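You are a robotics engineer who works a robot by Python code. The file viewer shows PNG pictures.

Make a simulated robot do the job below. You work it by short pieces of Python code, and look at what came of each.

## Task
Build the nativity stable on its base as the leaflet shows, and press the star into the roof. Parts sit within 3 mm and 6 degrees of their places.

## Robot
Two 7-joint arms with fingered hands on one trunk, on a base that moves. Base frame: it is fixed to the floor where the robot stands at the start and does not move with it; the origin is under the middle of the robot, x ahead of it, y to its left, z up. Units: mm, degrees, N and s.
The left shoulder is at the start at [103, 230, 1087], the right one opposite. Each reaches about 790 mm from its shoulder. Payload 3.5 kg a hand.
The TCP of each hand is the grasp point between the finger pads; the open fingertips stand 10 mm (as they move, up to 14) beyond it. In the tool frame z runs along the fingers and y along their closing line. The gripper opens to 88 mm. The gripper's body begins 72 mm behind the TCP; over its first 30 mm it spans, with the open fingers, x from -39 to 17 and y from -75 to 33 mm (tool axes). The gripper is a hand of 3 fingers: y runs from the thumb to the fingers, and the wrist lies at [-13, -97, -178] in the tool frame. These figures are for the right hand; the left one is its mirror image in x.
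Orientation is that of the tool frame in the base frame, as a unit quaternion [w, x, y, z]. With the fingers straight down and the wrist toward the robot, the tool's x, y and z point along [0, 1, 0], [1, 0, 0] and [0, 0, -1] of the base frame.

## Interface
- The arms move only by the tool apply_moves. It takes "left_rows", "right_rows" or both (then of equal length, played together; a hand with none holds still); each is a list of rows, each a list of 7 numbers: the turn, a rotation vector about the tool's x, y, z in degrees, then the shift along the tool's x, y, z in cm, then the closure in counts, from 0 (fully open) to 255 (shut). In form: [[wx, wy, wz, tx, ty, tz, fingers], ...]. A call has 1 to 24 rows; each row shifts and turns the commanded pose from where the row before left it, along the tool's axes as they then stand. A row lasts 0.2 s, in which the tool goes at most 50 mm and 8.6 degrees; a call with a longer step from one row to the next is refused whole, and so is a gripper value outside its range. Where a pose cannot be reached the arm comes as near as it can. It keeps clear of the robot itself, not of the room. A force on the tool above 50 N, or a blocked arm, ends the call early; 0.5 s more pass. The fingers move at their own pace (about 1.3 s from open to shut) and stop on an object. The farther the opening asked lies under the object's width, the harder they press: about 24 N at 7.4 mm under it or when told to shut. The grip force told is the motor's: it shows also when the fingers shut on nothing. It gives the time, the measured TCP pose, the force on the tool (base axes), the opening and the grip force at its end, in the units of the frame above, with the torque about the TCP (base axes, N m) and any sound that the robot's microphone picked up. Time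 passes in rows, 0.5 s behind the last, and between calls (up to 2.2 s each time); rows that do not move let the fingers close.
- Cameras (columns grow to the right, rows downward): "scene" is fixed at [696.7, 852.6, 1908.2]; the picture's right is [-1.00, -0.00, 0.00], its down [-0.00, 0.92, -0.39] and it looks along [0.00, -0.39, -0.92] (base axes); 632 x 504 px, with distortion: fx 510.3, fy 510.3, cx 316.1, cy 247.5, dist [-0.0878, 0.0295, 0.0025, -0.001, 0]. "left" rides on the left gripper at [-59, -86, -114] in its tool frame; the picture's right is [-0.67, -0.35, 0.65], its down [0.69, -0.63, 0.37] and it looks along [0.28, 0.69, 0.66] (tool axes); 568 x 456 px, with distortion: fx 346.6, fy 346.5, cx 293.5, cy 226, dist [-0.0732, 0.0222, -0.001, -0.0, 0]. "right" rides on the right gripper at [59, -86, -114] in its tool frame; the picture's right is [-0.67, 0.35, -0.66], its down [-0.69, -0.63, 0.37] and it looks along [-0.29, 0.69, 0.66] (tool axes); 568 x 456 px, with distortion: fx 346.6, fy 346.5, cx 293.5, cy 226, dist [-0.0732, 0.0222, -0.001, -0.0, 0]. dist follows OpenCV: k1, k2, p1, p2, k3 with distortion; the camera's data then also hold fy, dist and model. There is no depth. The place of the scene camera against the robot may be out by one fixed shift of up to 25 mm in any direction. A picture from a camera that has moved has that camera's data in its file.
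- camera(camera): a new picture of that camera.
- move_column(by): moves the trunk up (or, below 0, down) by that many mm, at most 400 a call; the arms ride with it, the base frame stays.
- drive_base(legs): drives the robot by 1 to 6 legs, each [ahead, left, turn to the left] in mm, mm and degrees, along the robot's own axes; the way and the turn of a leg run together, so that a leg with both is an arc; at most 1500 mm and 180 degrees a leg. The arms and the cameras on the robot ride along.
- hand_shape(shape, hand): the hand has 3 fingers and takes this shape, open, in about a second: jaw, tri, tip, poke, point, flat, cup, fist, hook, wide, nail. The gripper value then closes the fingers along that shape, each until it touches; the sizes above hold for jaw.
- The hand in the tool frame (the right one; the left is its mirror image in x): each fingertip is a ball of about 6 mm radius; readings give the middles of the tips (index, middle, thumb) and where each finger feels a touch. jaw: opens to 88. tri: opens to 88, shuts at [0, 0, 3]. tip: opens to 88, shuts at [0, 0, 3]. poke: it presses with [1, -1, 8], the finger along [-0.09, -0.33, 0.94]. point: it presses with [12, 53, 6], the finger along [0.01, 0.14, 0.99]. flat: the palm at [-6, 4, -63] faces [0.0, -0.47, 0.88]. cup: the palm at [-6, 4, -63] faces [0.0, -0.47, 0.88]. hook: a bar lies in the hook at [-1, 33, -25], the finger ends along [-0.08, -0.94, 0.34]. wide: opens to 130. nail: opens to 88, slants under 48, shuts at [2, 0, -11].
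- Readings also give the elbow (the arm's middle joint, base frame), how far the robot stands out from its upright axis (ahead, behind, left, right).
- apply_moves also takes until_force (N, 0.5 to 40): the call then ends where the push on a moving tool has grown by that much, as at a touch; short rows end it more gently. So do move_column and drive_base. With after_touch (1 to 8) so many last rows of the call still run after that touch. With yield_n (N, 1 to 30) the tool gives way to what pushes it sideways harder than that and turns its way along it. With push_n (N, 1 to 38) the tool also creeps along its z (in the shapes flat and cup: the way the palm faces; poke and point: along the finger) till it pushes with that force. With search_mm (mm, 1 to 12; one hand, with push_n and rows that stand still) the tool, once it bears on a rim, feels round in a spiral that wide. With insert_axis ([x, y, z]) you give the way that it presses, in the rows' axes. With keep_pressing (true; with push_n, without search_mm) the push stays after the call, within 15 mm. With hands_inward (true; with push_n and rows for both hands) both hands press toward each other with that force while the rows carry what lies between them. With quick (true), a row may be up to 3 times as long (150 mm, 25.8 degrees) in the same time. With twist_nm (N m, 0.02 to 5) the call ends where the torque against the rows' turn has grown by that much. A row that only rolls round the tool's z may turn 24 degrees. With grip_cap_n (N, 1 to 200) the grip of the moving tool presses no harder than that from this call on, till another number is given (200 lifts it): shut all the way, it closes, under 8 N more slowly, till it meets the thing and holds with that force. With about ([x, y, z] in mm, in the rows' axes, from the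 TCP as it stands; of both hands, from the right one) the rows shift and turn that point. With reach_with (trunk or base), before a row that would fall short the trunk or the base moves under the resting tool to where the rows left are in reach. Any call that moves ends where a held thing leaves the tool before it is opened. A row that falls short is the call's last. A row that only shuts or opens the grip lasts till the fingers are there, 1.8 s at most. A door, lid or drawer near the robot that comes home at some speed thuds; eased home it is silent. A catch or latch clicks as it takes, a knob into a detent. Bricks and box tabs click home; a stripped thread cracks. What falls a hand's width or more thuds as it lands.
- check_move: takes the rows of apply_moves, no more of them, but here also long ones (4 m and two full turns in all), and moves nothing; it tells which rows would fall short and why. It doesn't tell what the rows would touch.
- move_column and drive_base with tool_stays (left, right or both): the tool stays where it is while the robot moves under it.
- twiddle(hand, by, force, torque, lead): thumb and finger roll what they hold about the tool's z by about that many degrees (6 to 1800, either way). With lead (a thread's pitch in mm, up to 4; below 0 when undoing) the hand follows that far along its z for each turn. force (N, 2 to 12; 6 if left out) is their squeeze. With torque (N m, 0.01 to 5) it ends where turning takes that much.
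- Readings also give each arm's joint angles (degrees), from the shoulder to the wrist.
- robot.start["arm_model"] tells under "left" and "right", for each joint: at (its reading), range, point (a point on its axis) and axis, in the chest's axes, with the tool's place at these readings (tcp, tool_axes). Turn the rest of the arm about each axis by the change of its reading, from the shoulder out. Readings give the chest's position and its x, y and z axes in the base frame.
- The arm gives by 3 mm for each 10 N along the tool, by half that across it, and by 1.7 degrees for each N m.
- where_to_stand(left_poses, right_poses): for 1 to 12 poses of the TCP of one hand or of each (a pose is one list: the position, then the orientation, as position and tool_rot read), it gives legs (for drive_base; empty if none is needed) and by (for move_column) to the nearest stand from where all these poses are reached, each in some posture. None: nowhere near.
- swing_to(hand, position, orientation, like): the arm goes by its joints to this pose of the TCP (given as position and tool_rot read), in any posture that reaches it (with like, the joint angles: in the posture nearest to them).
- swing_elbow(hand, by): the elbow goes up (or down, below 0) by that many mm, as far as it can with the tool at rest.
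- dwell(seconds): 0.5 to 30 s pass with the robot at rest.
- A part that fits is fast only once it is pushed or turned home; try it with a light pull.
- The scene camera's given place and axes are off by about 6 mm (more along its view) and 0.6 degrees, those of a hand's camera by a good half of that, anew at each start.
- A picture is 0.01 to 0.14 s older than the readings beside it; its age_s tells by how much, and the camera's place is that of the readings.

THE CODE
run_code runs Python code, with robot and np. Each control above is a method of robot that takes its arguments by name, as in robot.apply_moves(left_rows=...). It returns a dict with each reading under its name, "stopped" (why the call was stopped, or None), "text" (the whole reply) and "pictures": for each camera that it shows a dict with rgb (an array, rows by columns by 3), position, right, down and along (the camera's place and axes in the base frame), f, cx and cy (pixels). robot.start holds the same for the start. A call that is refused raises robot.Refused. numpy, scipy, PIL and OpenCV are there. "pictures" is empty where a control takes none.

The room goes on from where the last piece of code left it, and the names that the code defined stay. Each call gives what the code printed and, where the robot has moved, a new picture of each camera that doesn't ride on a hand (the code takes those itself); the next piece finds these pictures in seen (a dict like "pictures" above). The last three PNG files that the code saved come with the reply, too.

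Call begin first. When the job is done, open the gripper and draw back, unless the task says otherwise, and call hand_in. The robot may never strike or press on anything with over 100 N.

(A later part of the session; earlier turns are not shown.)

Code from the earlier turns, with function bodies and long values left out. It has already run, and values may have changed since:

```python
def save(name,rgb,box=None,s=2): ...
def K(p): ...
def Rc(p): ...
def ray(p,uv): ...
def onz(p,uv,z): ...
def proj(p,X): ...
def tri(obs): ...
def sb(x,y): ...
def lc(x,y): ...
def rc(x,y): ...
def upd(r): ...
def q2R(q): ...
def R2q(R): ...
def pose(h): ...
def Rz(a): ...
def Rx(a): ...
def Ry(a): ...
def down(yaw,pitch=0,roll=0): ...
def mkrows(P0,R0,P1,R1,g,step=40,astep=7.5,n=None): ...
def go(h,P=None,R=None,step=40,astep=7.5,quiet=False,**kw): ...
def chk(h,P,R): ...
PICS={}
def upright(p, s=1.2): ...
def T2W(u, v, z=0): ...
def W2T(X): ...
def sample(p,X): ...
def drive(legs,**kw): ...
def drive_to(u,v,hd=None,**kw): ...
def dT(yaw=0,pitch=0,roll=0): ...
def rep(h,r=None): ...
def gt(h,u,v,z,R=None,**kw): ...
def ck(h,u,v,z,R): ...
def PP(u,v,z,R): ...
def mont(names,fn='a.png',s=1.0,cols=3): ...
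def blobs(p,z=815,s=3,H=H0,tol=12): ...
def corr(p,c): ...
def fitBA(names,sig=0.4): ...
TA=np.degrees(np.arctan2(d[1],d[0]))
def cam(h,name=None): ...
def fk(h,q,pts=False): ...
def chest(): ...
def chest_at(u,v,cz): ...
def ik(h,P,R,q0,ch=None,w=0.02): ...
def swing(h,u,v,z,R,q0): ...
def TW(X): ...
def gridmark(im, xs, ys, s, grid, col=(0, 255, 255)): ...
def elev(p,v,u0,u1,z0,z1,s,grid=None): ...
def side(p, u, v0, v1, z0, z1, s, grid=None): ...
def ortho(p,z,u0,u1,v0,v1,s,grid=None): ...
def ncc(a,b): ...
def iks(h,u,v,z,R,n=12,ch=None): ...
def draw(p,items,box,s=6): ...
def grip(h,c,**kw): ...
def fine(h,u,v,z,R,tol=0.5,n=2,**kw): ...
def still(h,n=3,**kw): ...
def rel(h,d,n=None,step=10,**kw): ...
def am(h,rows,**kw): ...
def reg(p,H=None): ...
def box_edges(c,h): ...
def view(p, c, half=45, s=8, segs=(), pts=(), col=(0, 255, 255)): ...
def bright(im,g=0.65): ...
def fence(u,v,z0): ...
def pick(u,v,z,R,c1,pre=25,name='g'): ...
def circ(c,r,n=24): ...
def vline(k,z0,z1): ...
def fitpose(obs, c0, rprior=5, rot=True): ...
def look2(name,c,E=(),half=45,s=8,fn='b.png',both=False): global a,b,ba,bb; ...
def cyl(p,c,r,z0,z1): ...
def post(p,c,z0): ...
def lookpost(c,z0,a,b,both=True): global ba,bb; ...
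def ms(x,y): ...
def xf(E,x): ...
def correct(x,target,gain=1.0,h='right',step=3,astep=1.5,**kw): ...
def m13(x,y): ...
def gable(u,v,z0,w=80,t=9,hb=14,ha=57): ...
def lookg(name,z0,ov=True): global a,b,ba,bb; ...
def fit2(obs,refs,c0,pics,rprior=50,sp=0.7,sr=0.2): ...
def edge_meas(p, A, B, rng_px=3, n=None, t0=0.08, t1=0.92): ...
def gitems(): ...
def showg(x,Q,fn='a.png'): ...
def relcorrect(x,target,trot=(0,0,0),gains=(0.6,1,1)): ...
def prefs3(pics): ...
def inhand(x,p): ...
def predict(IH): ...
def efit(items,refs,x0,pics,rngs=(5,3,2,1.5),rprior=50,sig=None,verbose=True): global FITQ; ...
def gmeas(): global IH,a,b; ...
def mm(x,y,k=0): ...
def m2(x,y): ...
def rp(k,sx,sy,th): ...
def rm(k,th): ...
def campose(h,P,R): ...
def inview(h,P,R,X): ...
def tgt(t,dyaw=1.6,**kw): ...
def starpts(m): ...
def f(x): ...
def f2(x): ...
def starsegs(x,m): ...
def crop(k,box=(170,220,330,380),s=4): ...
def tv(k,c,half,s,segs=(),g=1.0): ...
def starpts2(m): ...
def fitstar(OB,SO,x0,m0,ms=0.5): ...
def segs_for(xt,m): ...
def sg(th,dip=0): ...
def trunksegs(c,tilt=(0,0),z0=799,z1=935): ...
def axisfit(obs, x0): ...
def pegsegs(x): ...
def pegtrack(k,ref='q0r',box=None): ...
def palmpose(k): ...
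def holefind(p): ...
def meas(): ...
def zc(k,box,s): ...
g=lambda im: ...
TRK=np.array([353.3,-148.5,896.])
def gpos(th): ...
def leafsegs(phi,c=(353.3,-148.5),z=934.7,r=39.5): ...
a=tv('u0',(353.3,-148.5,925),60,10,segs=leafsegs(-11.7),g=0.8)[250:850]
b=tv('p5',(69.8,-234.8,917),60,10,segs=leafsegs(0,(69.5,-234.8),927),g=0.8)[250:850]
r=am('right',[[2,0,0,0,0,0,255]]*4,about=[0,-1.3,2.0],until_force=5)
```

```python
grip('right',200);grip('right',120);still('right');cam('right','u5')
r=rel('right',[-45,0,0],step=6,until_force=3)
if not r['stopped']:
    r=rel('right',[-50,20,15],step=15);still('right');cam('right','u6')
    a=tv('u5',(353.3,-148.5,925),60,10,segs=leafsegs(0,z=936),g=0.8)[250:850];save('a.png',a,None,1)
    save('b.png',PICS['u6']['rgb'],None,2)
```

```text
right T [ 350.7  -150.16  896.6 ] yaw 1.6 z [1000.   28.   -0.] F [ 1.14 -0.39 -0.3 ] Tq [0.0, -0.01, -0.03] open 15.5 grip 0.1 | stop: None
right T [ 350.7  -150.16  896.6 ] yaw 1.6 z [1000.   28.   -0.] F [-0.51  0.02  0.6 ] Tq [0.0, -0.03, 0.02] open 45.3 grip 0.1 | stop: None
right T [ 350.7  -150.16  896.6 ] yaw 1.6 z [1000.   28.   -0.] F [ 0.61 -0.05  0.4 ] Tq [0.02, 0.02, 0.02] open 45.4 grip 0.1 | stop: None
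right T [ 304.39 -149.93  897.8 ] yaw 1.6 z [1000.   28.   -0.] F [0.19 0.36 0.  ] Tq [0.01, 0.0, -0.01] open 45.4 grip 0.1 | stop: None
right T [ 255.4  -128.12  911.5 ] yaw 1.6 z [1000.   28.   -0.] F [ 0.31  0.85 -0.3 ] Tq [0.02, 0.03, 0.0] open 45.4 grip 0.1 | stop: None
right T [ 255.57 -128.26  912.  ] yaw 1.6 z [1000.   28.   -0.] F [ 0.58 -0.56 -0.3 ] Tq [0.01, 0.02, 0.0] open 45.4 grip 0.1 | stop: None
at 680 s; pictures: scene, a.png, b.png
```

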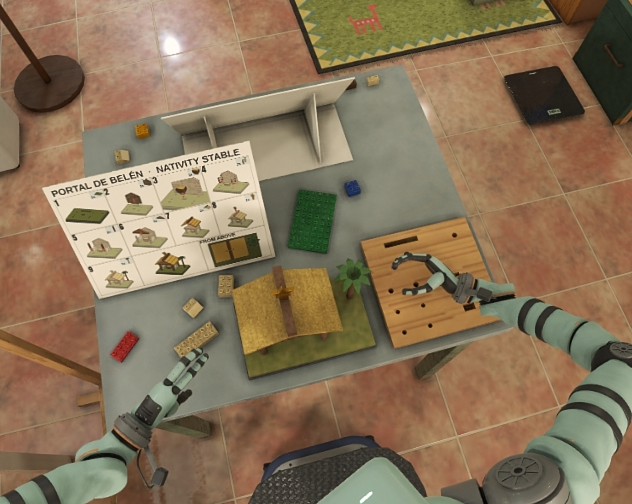

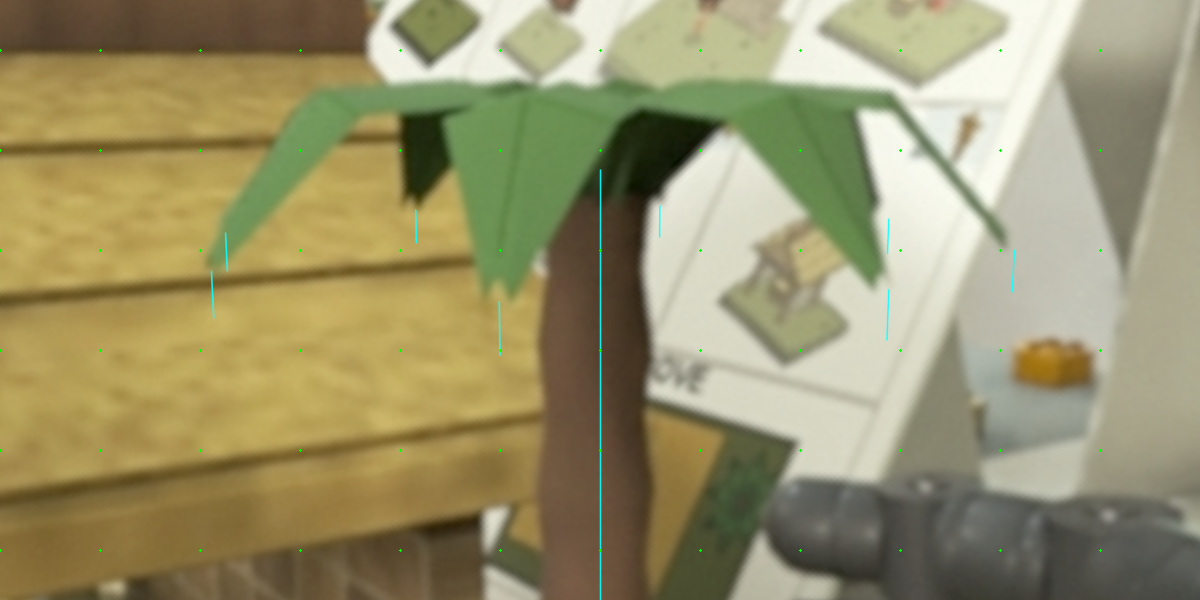

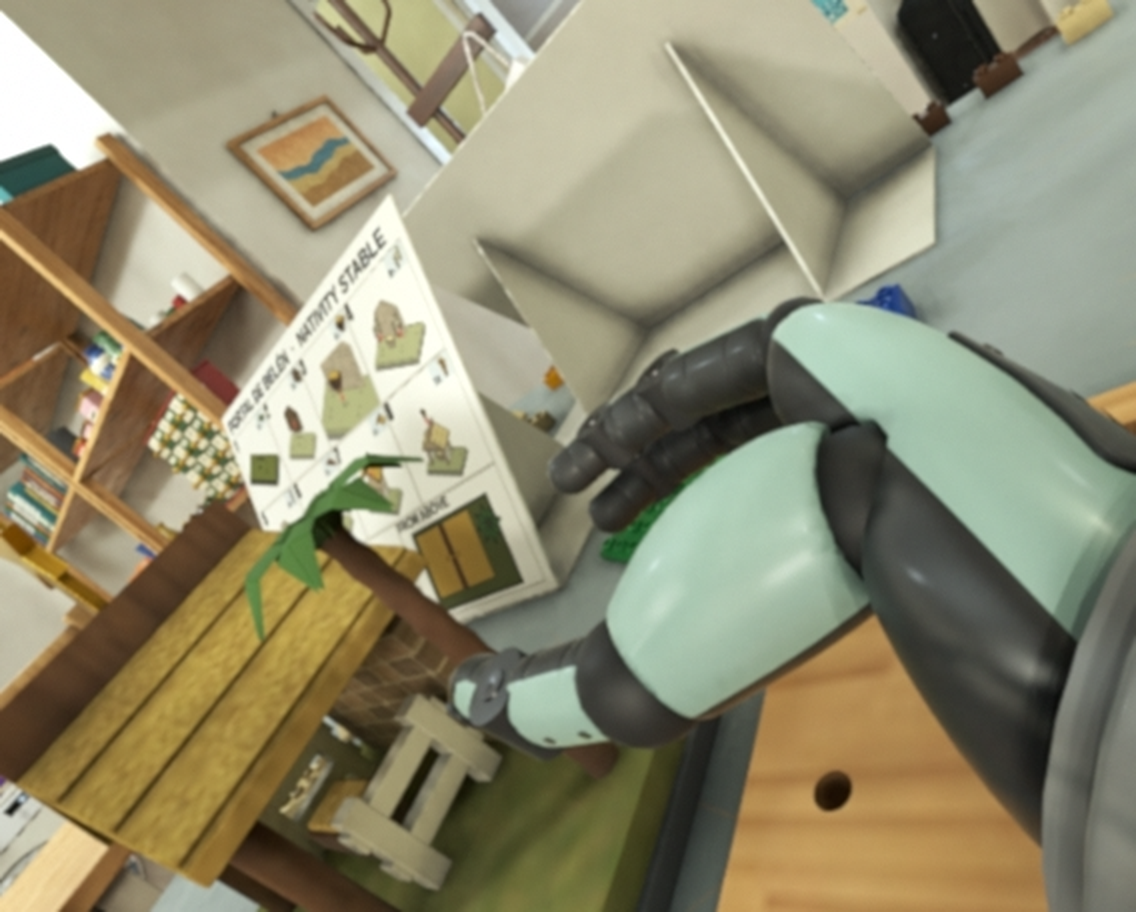

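```python
grip('right',0,grip_cap_n=200)
gt('right',215,-110,900,sg(75,10),step=20,astep=4);still('right');cam('right','z0')
gt('left',700,-20,940,dT(-50,55),step=25);still('left');cam('left','z1')
gt('left',720,-110,920,dT(-70,55),step=25)
gt('left',700,-181,896,dT(-88,56),step=25);still('left');cam('left','z2')
print([W2T(PICS[k]['position']) for k in ('z0','z1','z2')])
mont([view(PICS['z0'],(430,-125,915),half=150,s=2.6)[0],view(PICS['z1'],(499,-110,920),half=150,s=2.6)[0]],'a.png',1,cols=2)
save('b.png',side(PICS['z2'],508,-240,-5,790,1060,4,grid=10),None,1)
```

```text
right T [ 255.59 -128.16  912.  ] yaw 1.6 z [1000.   28.   -0.] F [-0.83  0.41  0.1 ] Tq [0.01, 0.0, 0.02] open 86.8 grip 0.0 | stop: None
right T [ 214.52 -110.99  899.9 ] yaw -15.2 z [ 950. -258. -173.] F [ 0.02  0.92 -1.1 ] Tq [-0.01, -0.01, -0.02] open 86.8 grip 0.1 | stop: None
right T [ 214.61 -111.02  900.  ] yaw -15.2 z [ 950. -258. -173.] F [-0.34  0.29  0.1 ] Tq [0.0, 0.01, 0.01] open 86.8 grip 0.1 | stop: None
left T [701.12 -20.45 940.7 ] yaw -50.2 z [-627. -529. -572.] F [-0.05 -0.19 -0.4 ] Tq [0.04, -0.01, 0.0] open 87.8 grip 0.1 | stop: None
left T [700.88 -20.6  940.6 ] yaw -50.2 z [-626. -526. -576.] F [-0.19  0.05  0.5 ] Tq [-0.02, -0.02, 0.0] open 87.8 grip 0.0 | stop: None
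left T [ 719.21 -109.3   919.6 ] yaw -69.9 z [-774. -277. -570.] F [-0.39 -0.73  0.1 ] Tq [0.02, -0.04, 0.01] open 87.8 grip 0.1 | stop: None
left T [ 699.8  -181.87  895.  ] yaw -88.1 z [-829.  -35. -558.] F [-0.03  0.73 -0.2 ] Tq [-0.05, 0.0, 0.03] open 87.8 grip 0.0 | stop: None
left T [ 699.93 -182.2   894.7 ] yaw -88.1 z [-829.  -35. -558.] F [-0.68 -0.24 -0.4 ] Tq [-0.03, 0.01, -0.02] open 87.8 grip 0.1 | stop: None
[array([135.64,   1.39, 974.56]), array([771.26, 111.57, 936.57]), array([ 835.64, -119.25,  888.36])]
at 688 s; pictures: scene, a.png, b.png
```

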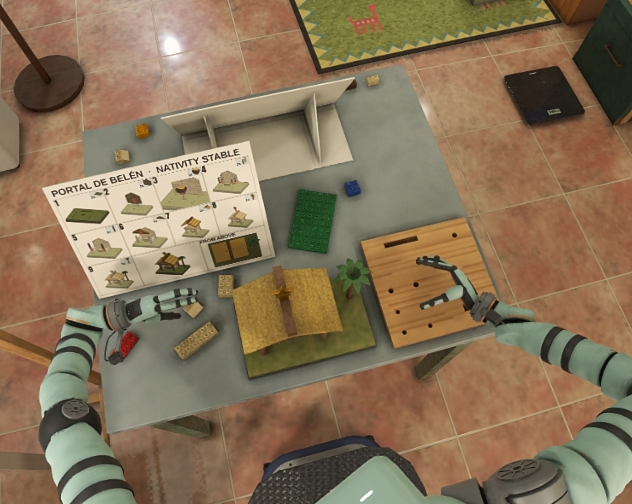

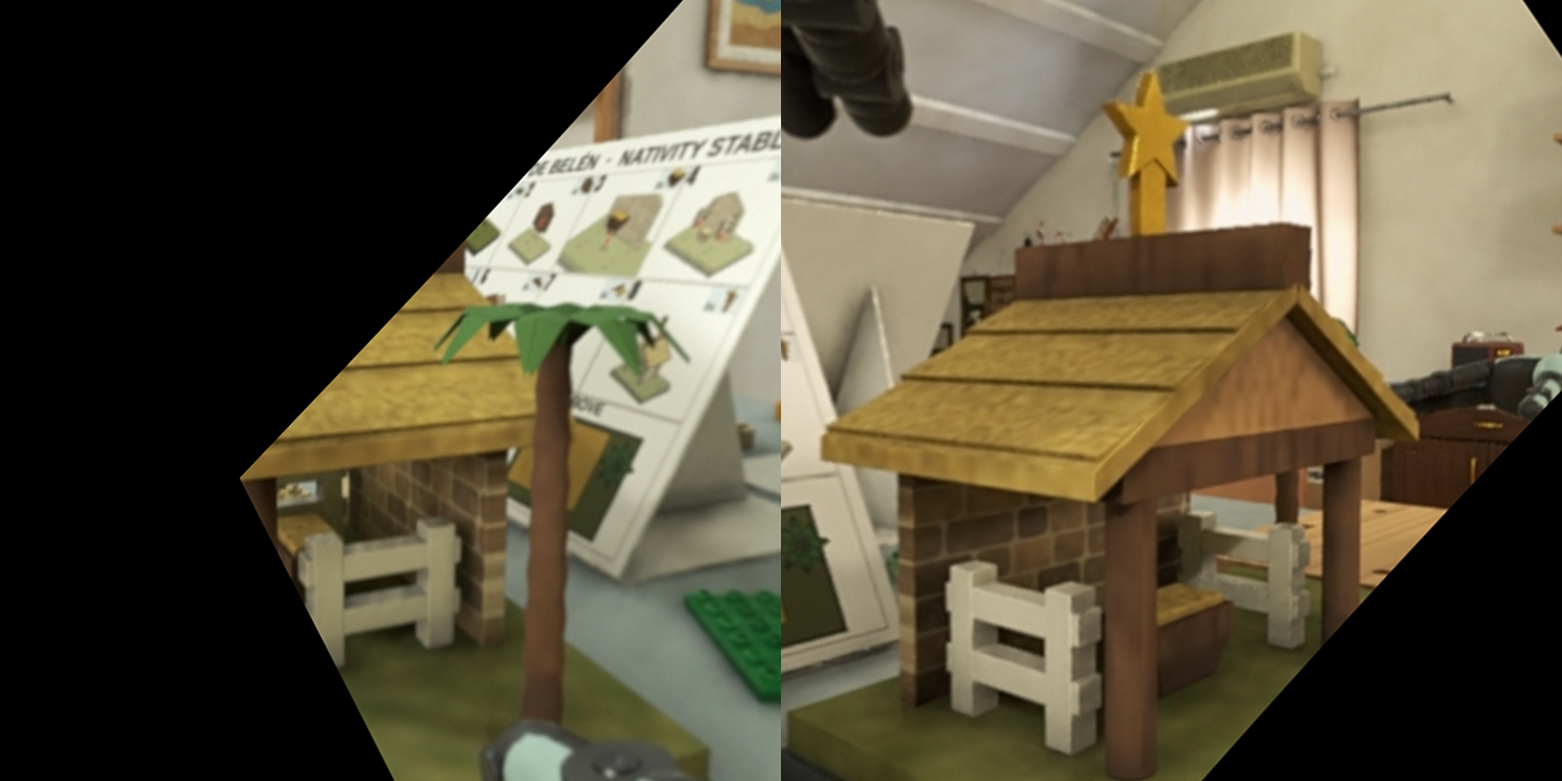

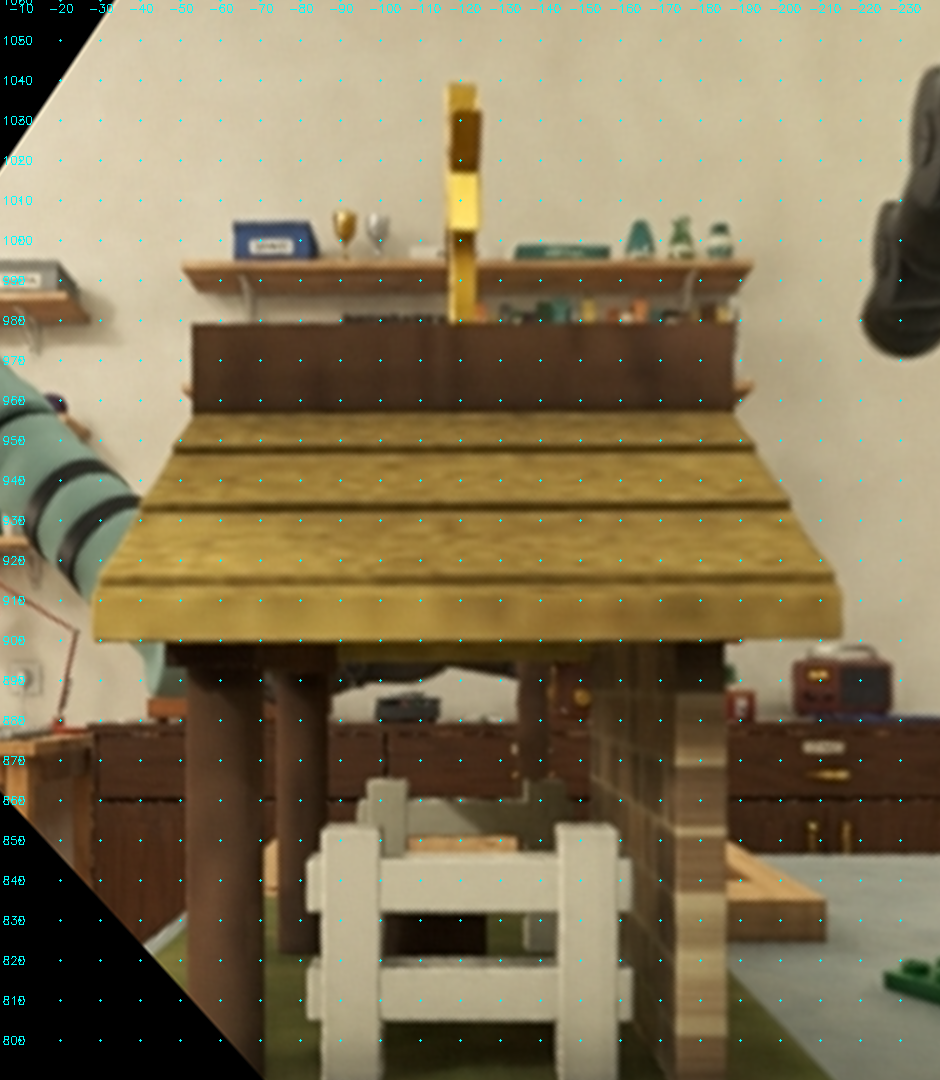

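```python
gt('left',735,-120,950,dT(-72,50),step=25)
gt('left',780,-30,1020,dT(-58,45),step=30)
gt('right',150,-70,1020,sg(70,15),step=30)
upd(robot.dwell(seconds=3))
cam('right','z3');cam('left','z4');p=cam('scene')
save('a.png',p['rgb'],(200,220,420,400),4)
mont(['z3','z4'],'b.png',1.3,cols=2)
rep('left');rep('right')
```

```text
left T [ 734.9  -120.81  951.2 ] yaw -72.1 z [-726. -236. -646.] F [-0.17 -0.68  0.5 ] Tq [-0.04, -0.01, 0.0] open 87.8 grip 0.1 | stop: None
left T [ 779.6   -28.44 1019.7 ] yaw -57.7 z [-602. -376. -704.] F [-0.12 -0.49 -0.4 ] Tq [-0.01, 0.03, 0.02] open 87.8 grip 0.1 | stop: None
right T [ 148.55  -71.59 1018.1 ] yaw -20.1 z [ 908. -332. -257.] F [-0.58  0.56  0.1 ] Tq [0.0, 0.01, -0.05] open 86.8 grip 0.1 | stop: None
left T [ 779.55  -28.23 1019.8 ] yaw -57.8 z [-601. -377. -705.] F [-0.2   0.46 -0.3 ] Tq [-0.03, 0.01, 0.0] open 87.8 grip 0.1 | stop: None
right T [ 148.58  -73.55 1018.5 ] yaw -20.2 z [ 907. -334. -256.] F [-0.1   0.02  0.1 ] Tq [-0.03, 0.0, -0.03] open 86.8 grip 0.1 | stop: None
at 696 s; pictures: scene, a.png, b.png
```

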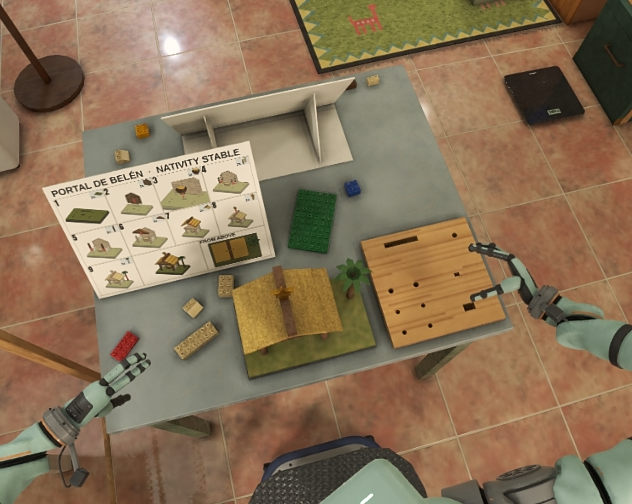

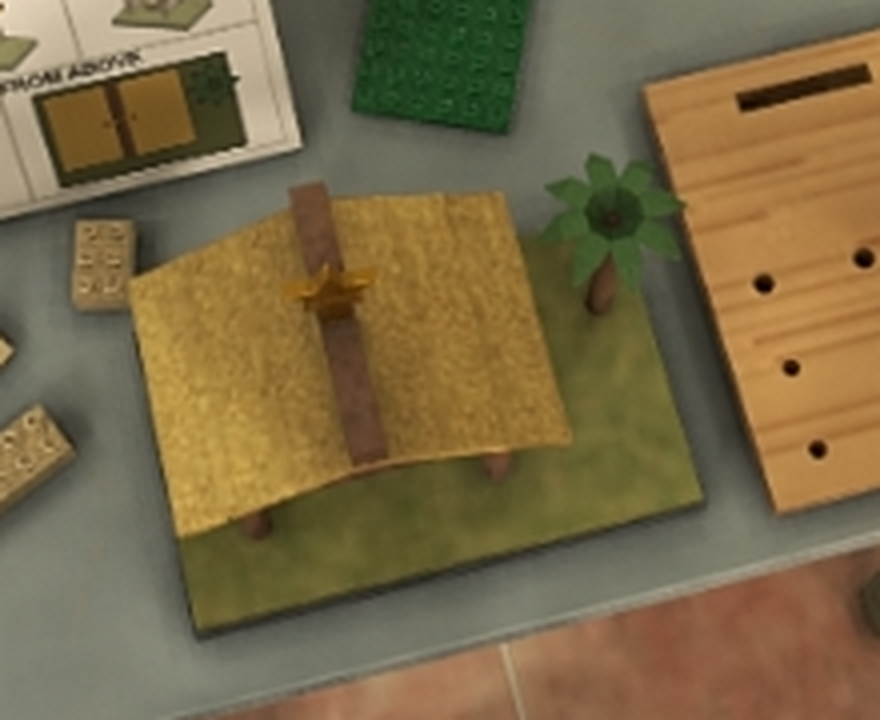

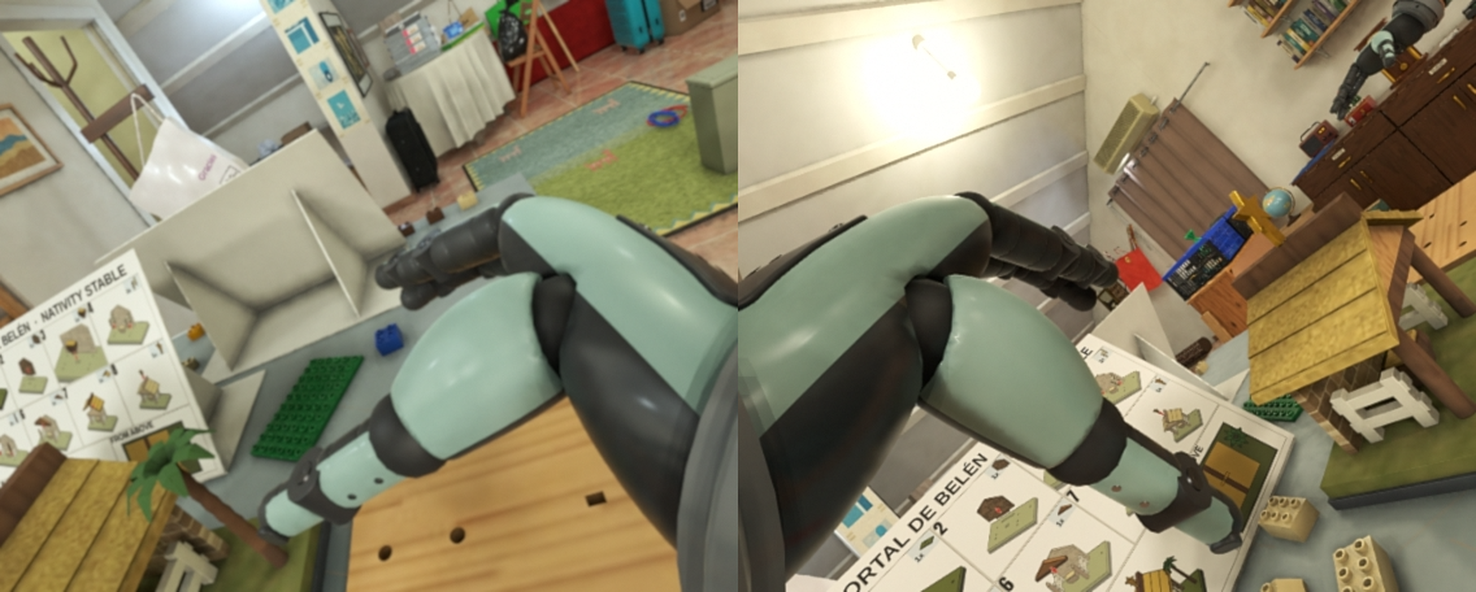

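Request:
hand_in()

```text
Handed in.
```

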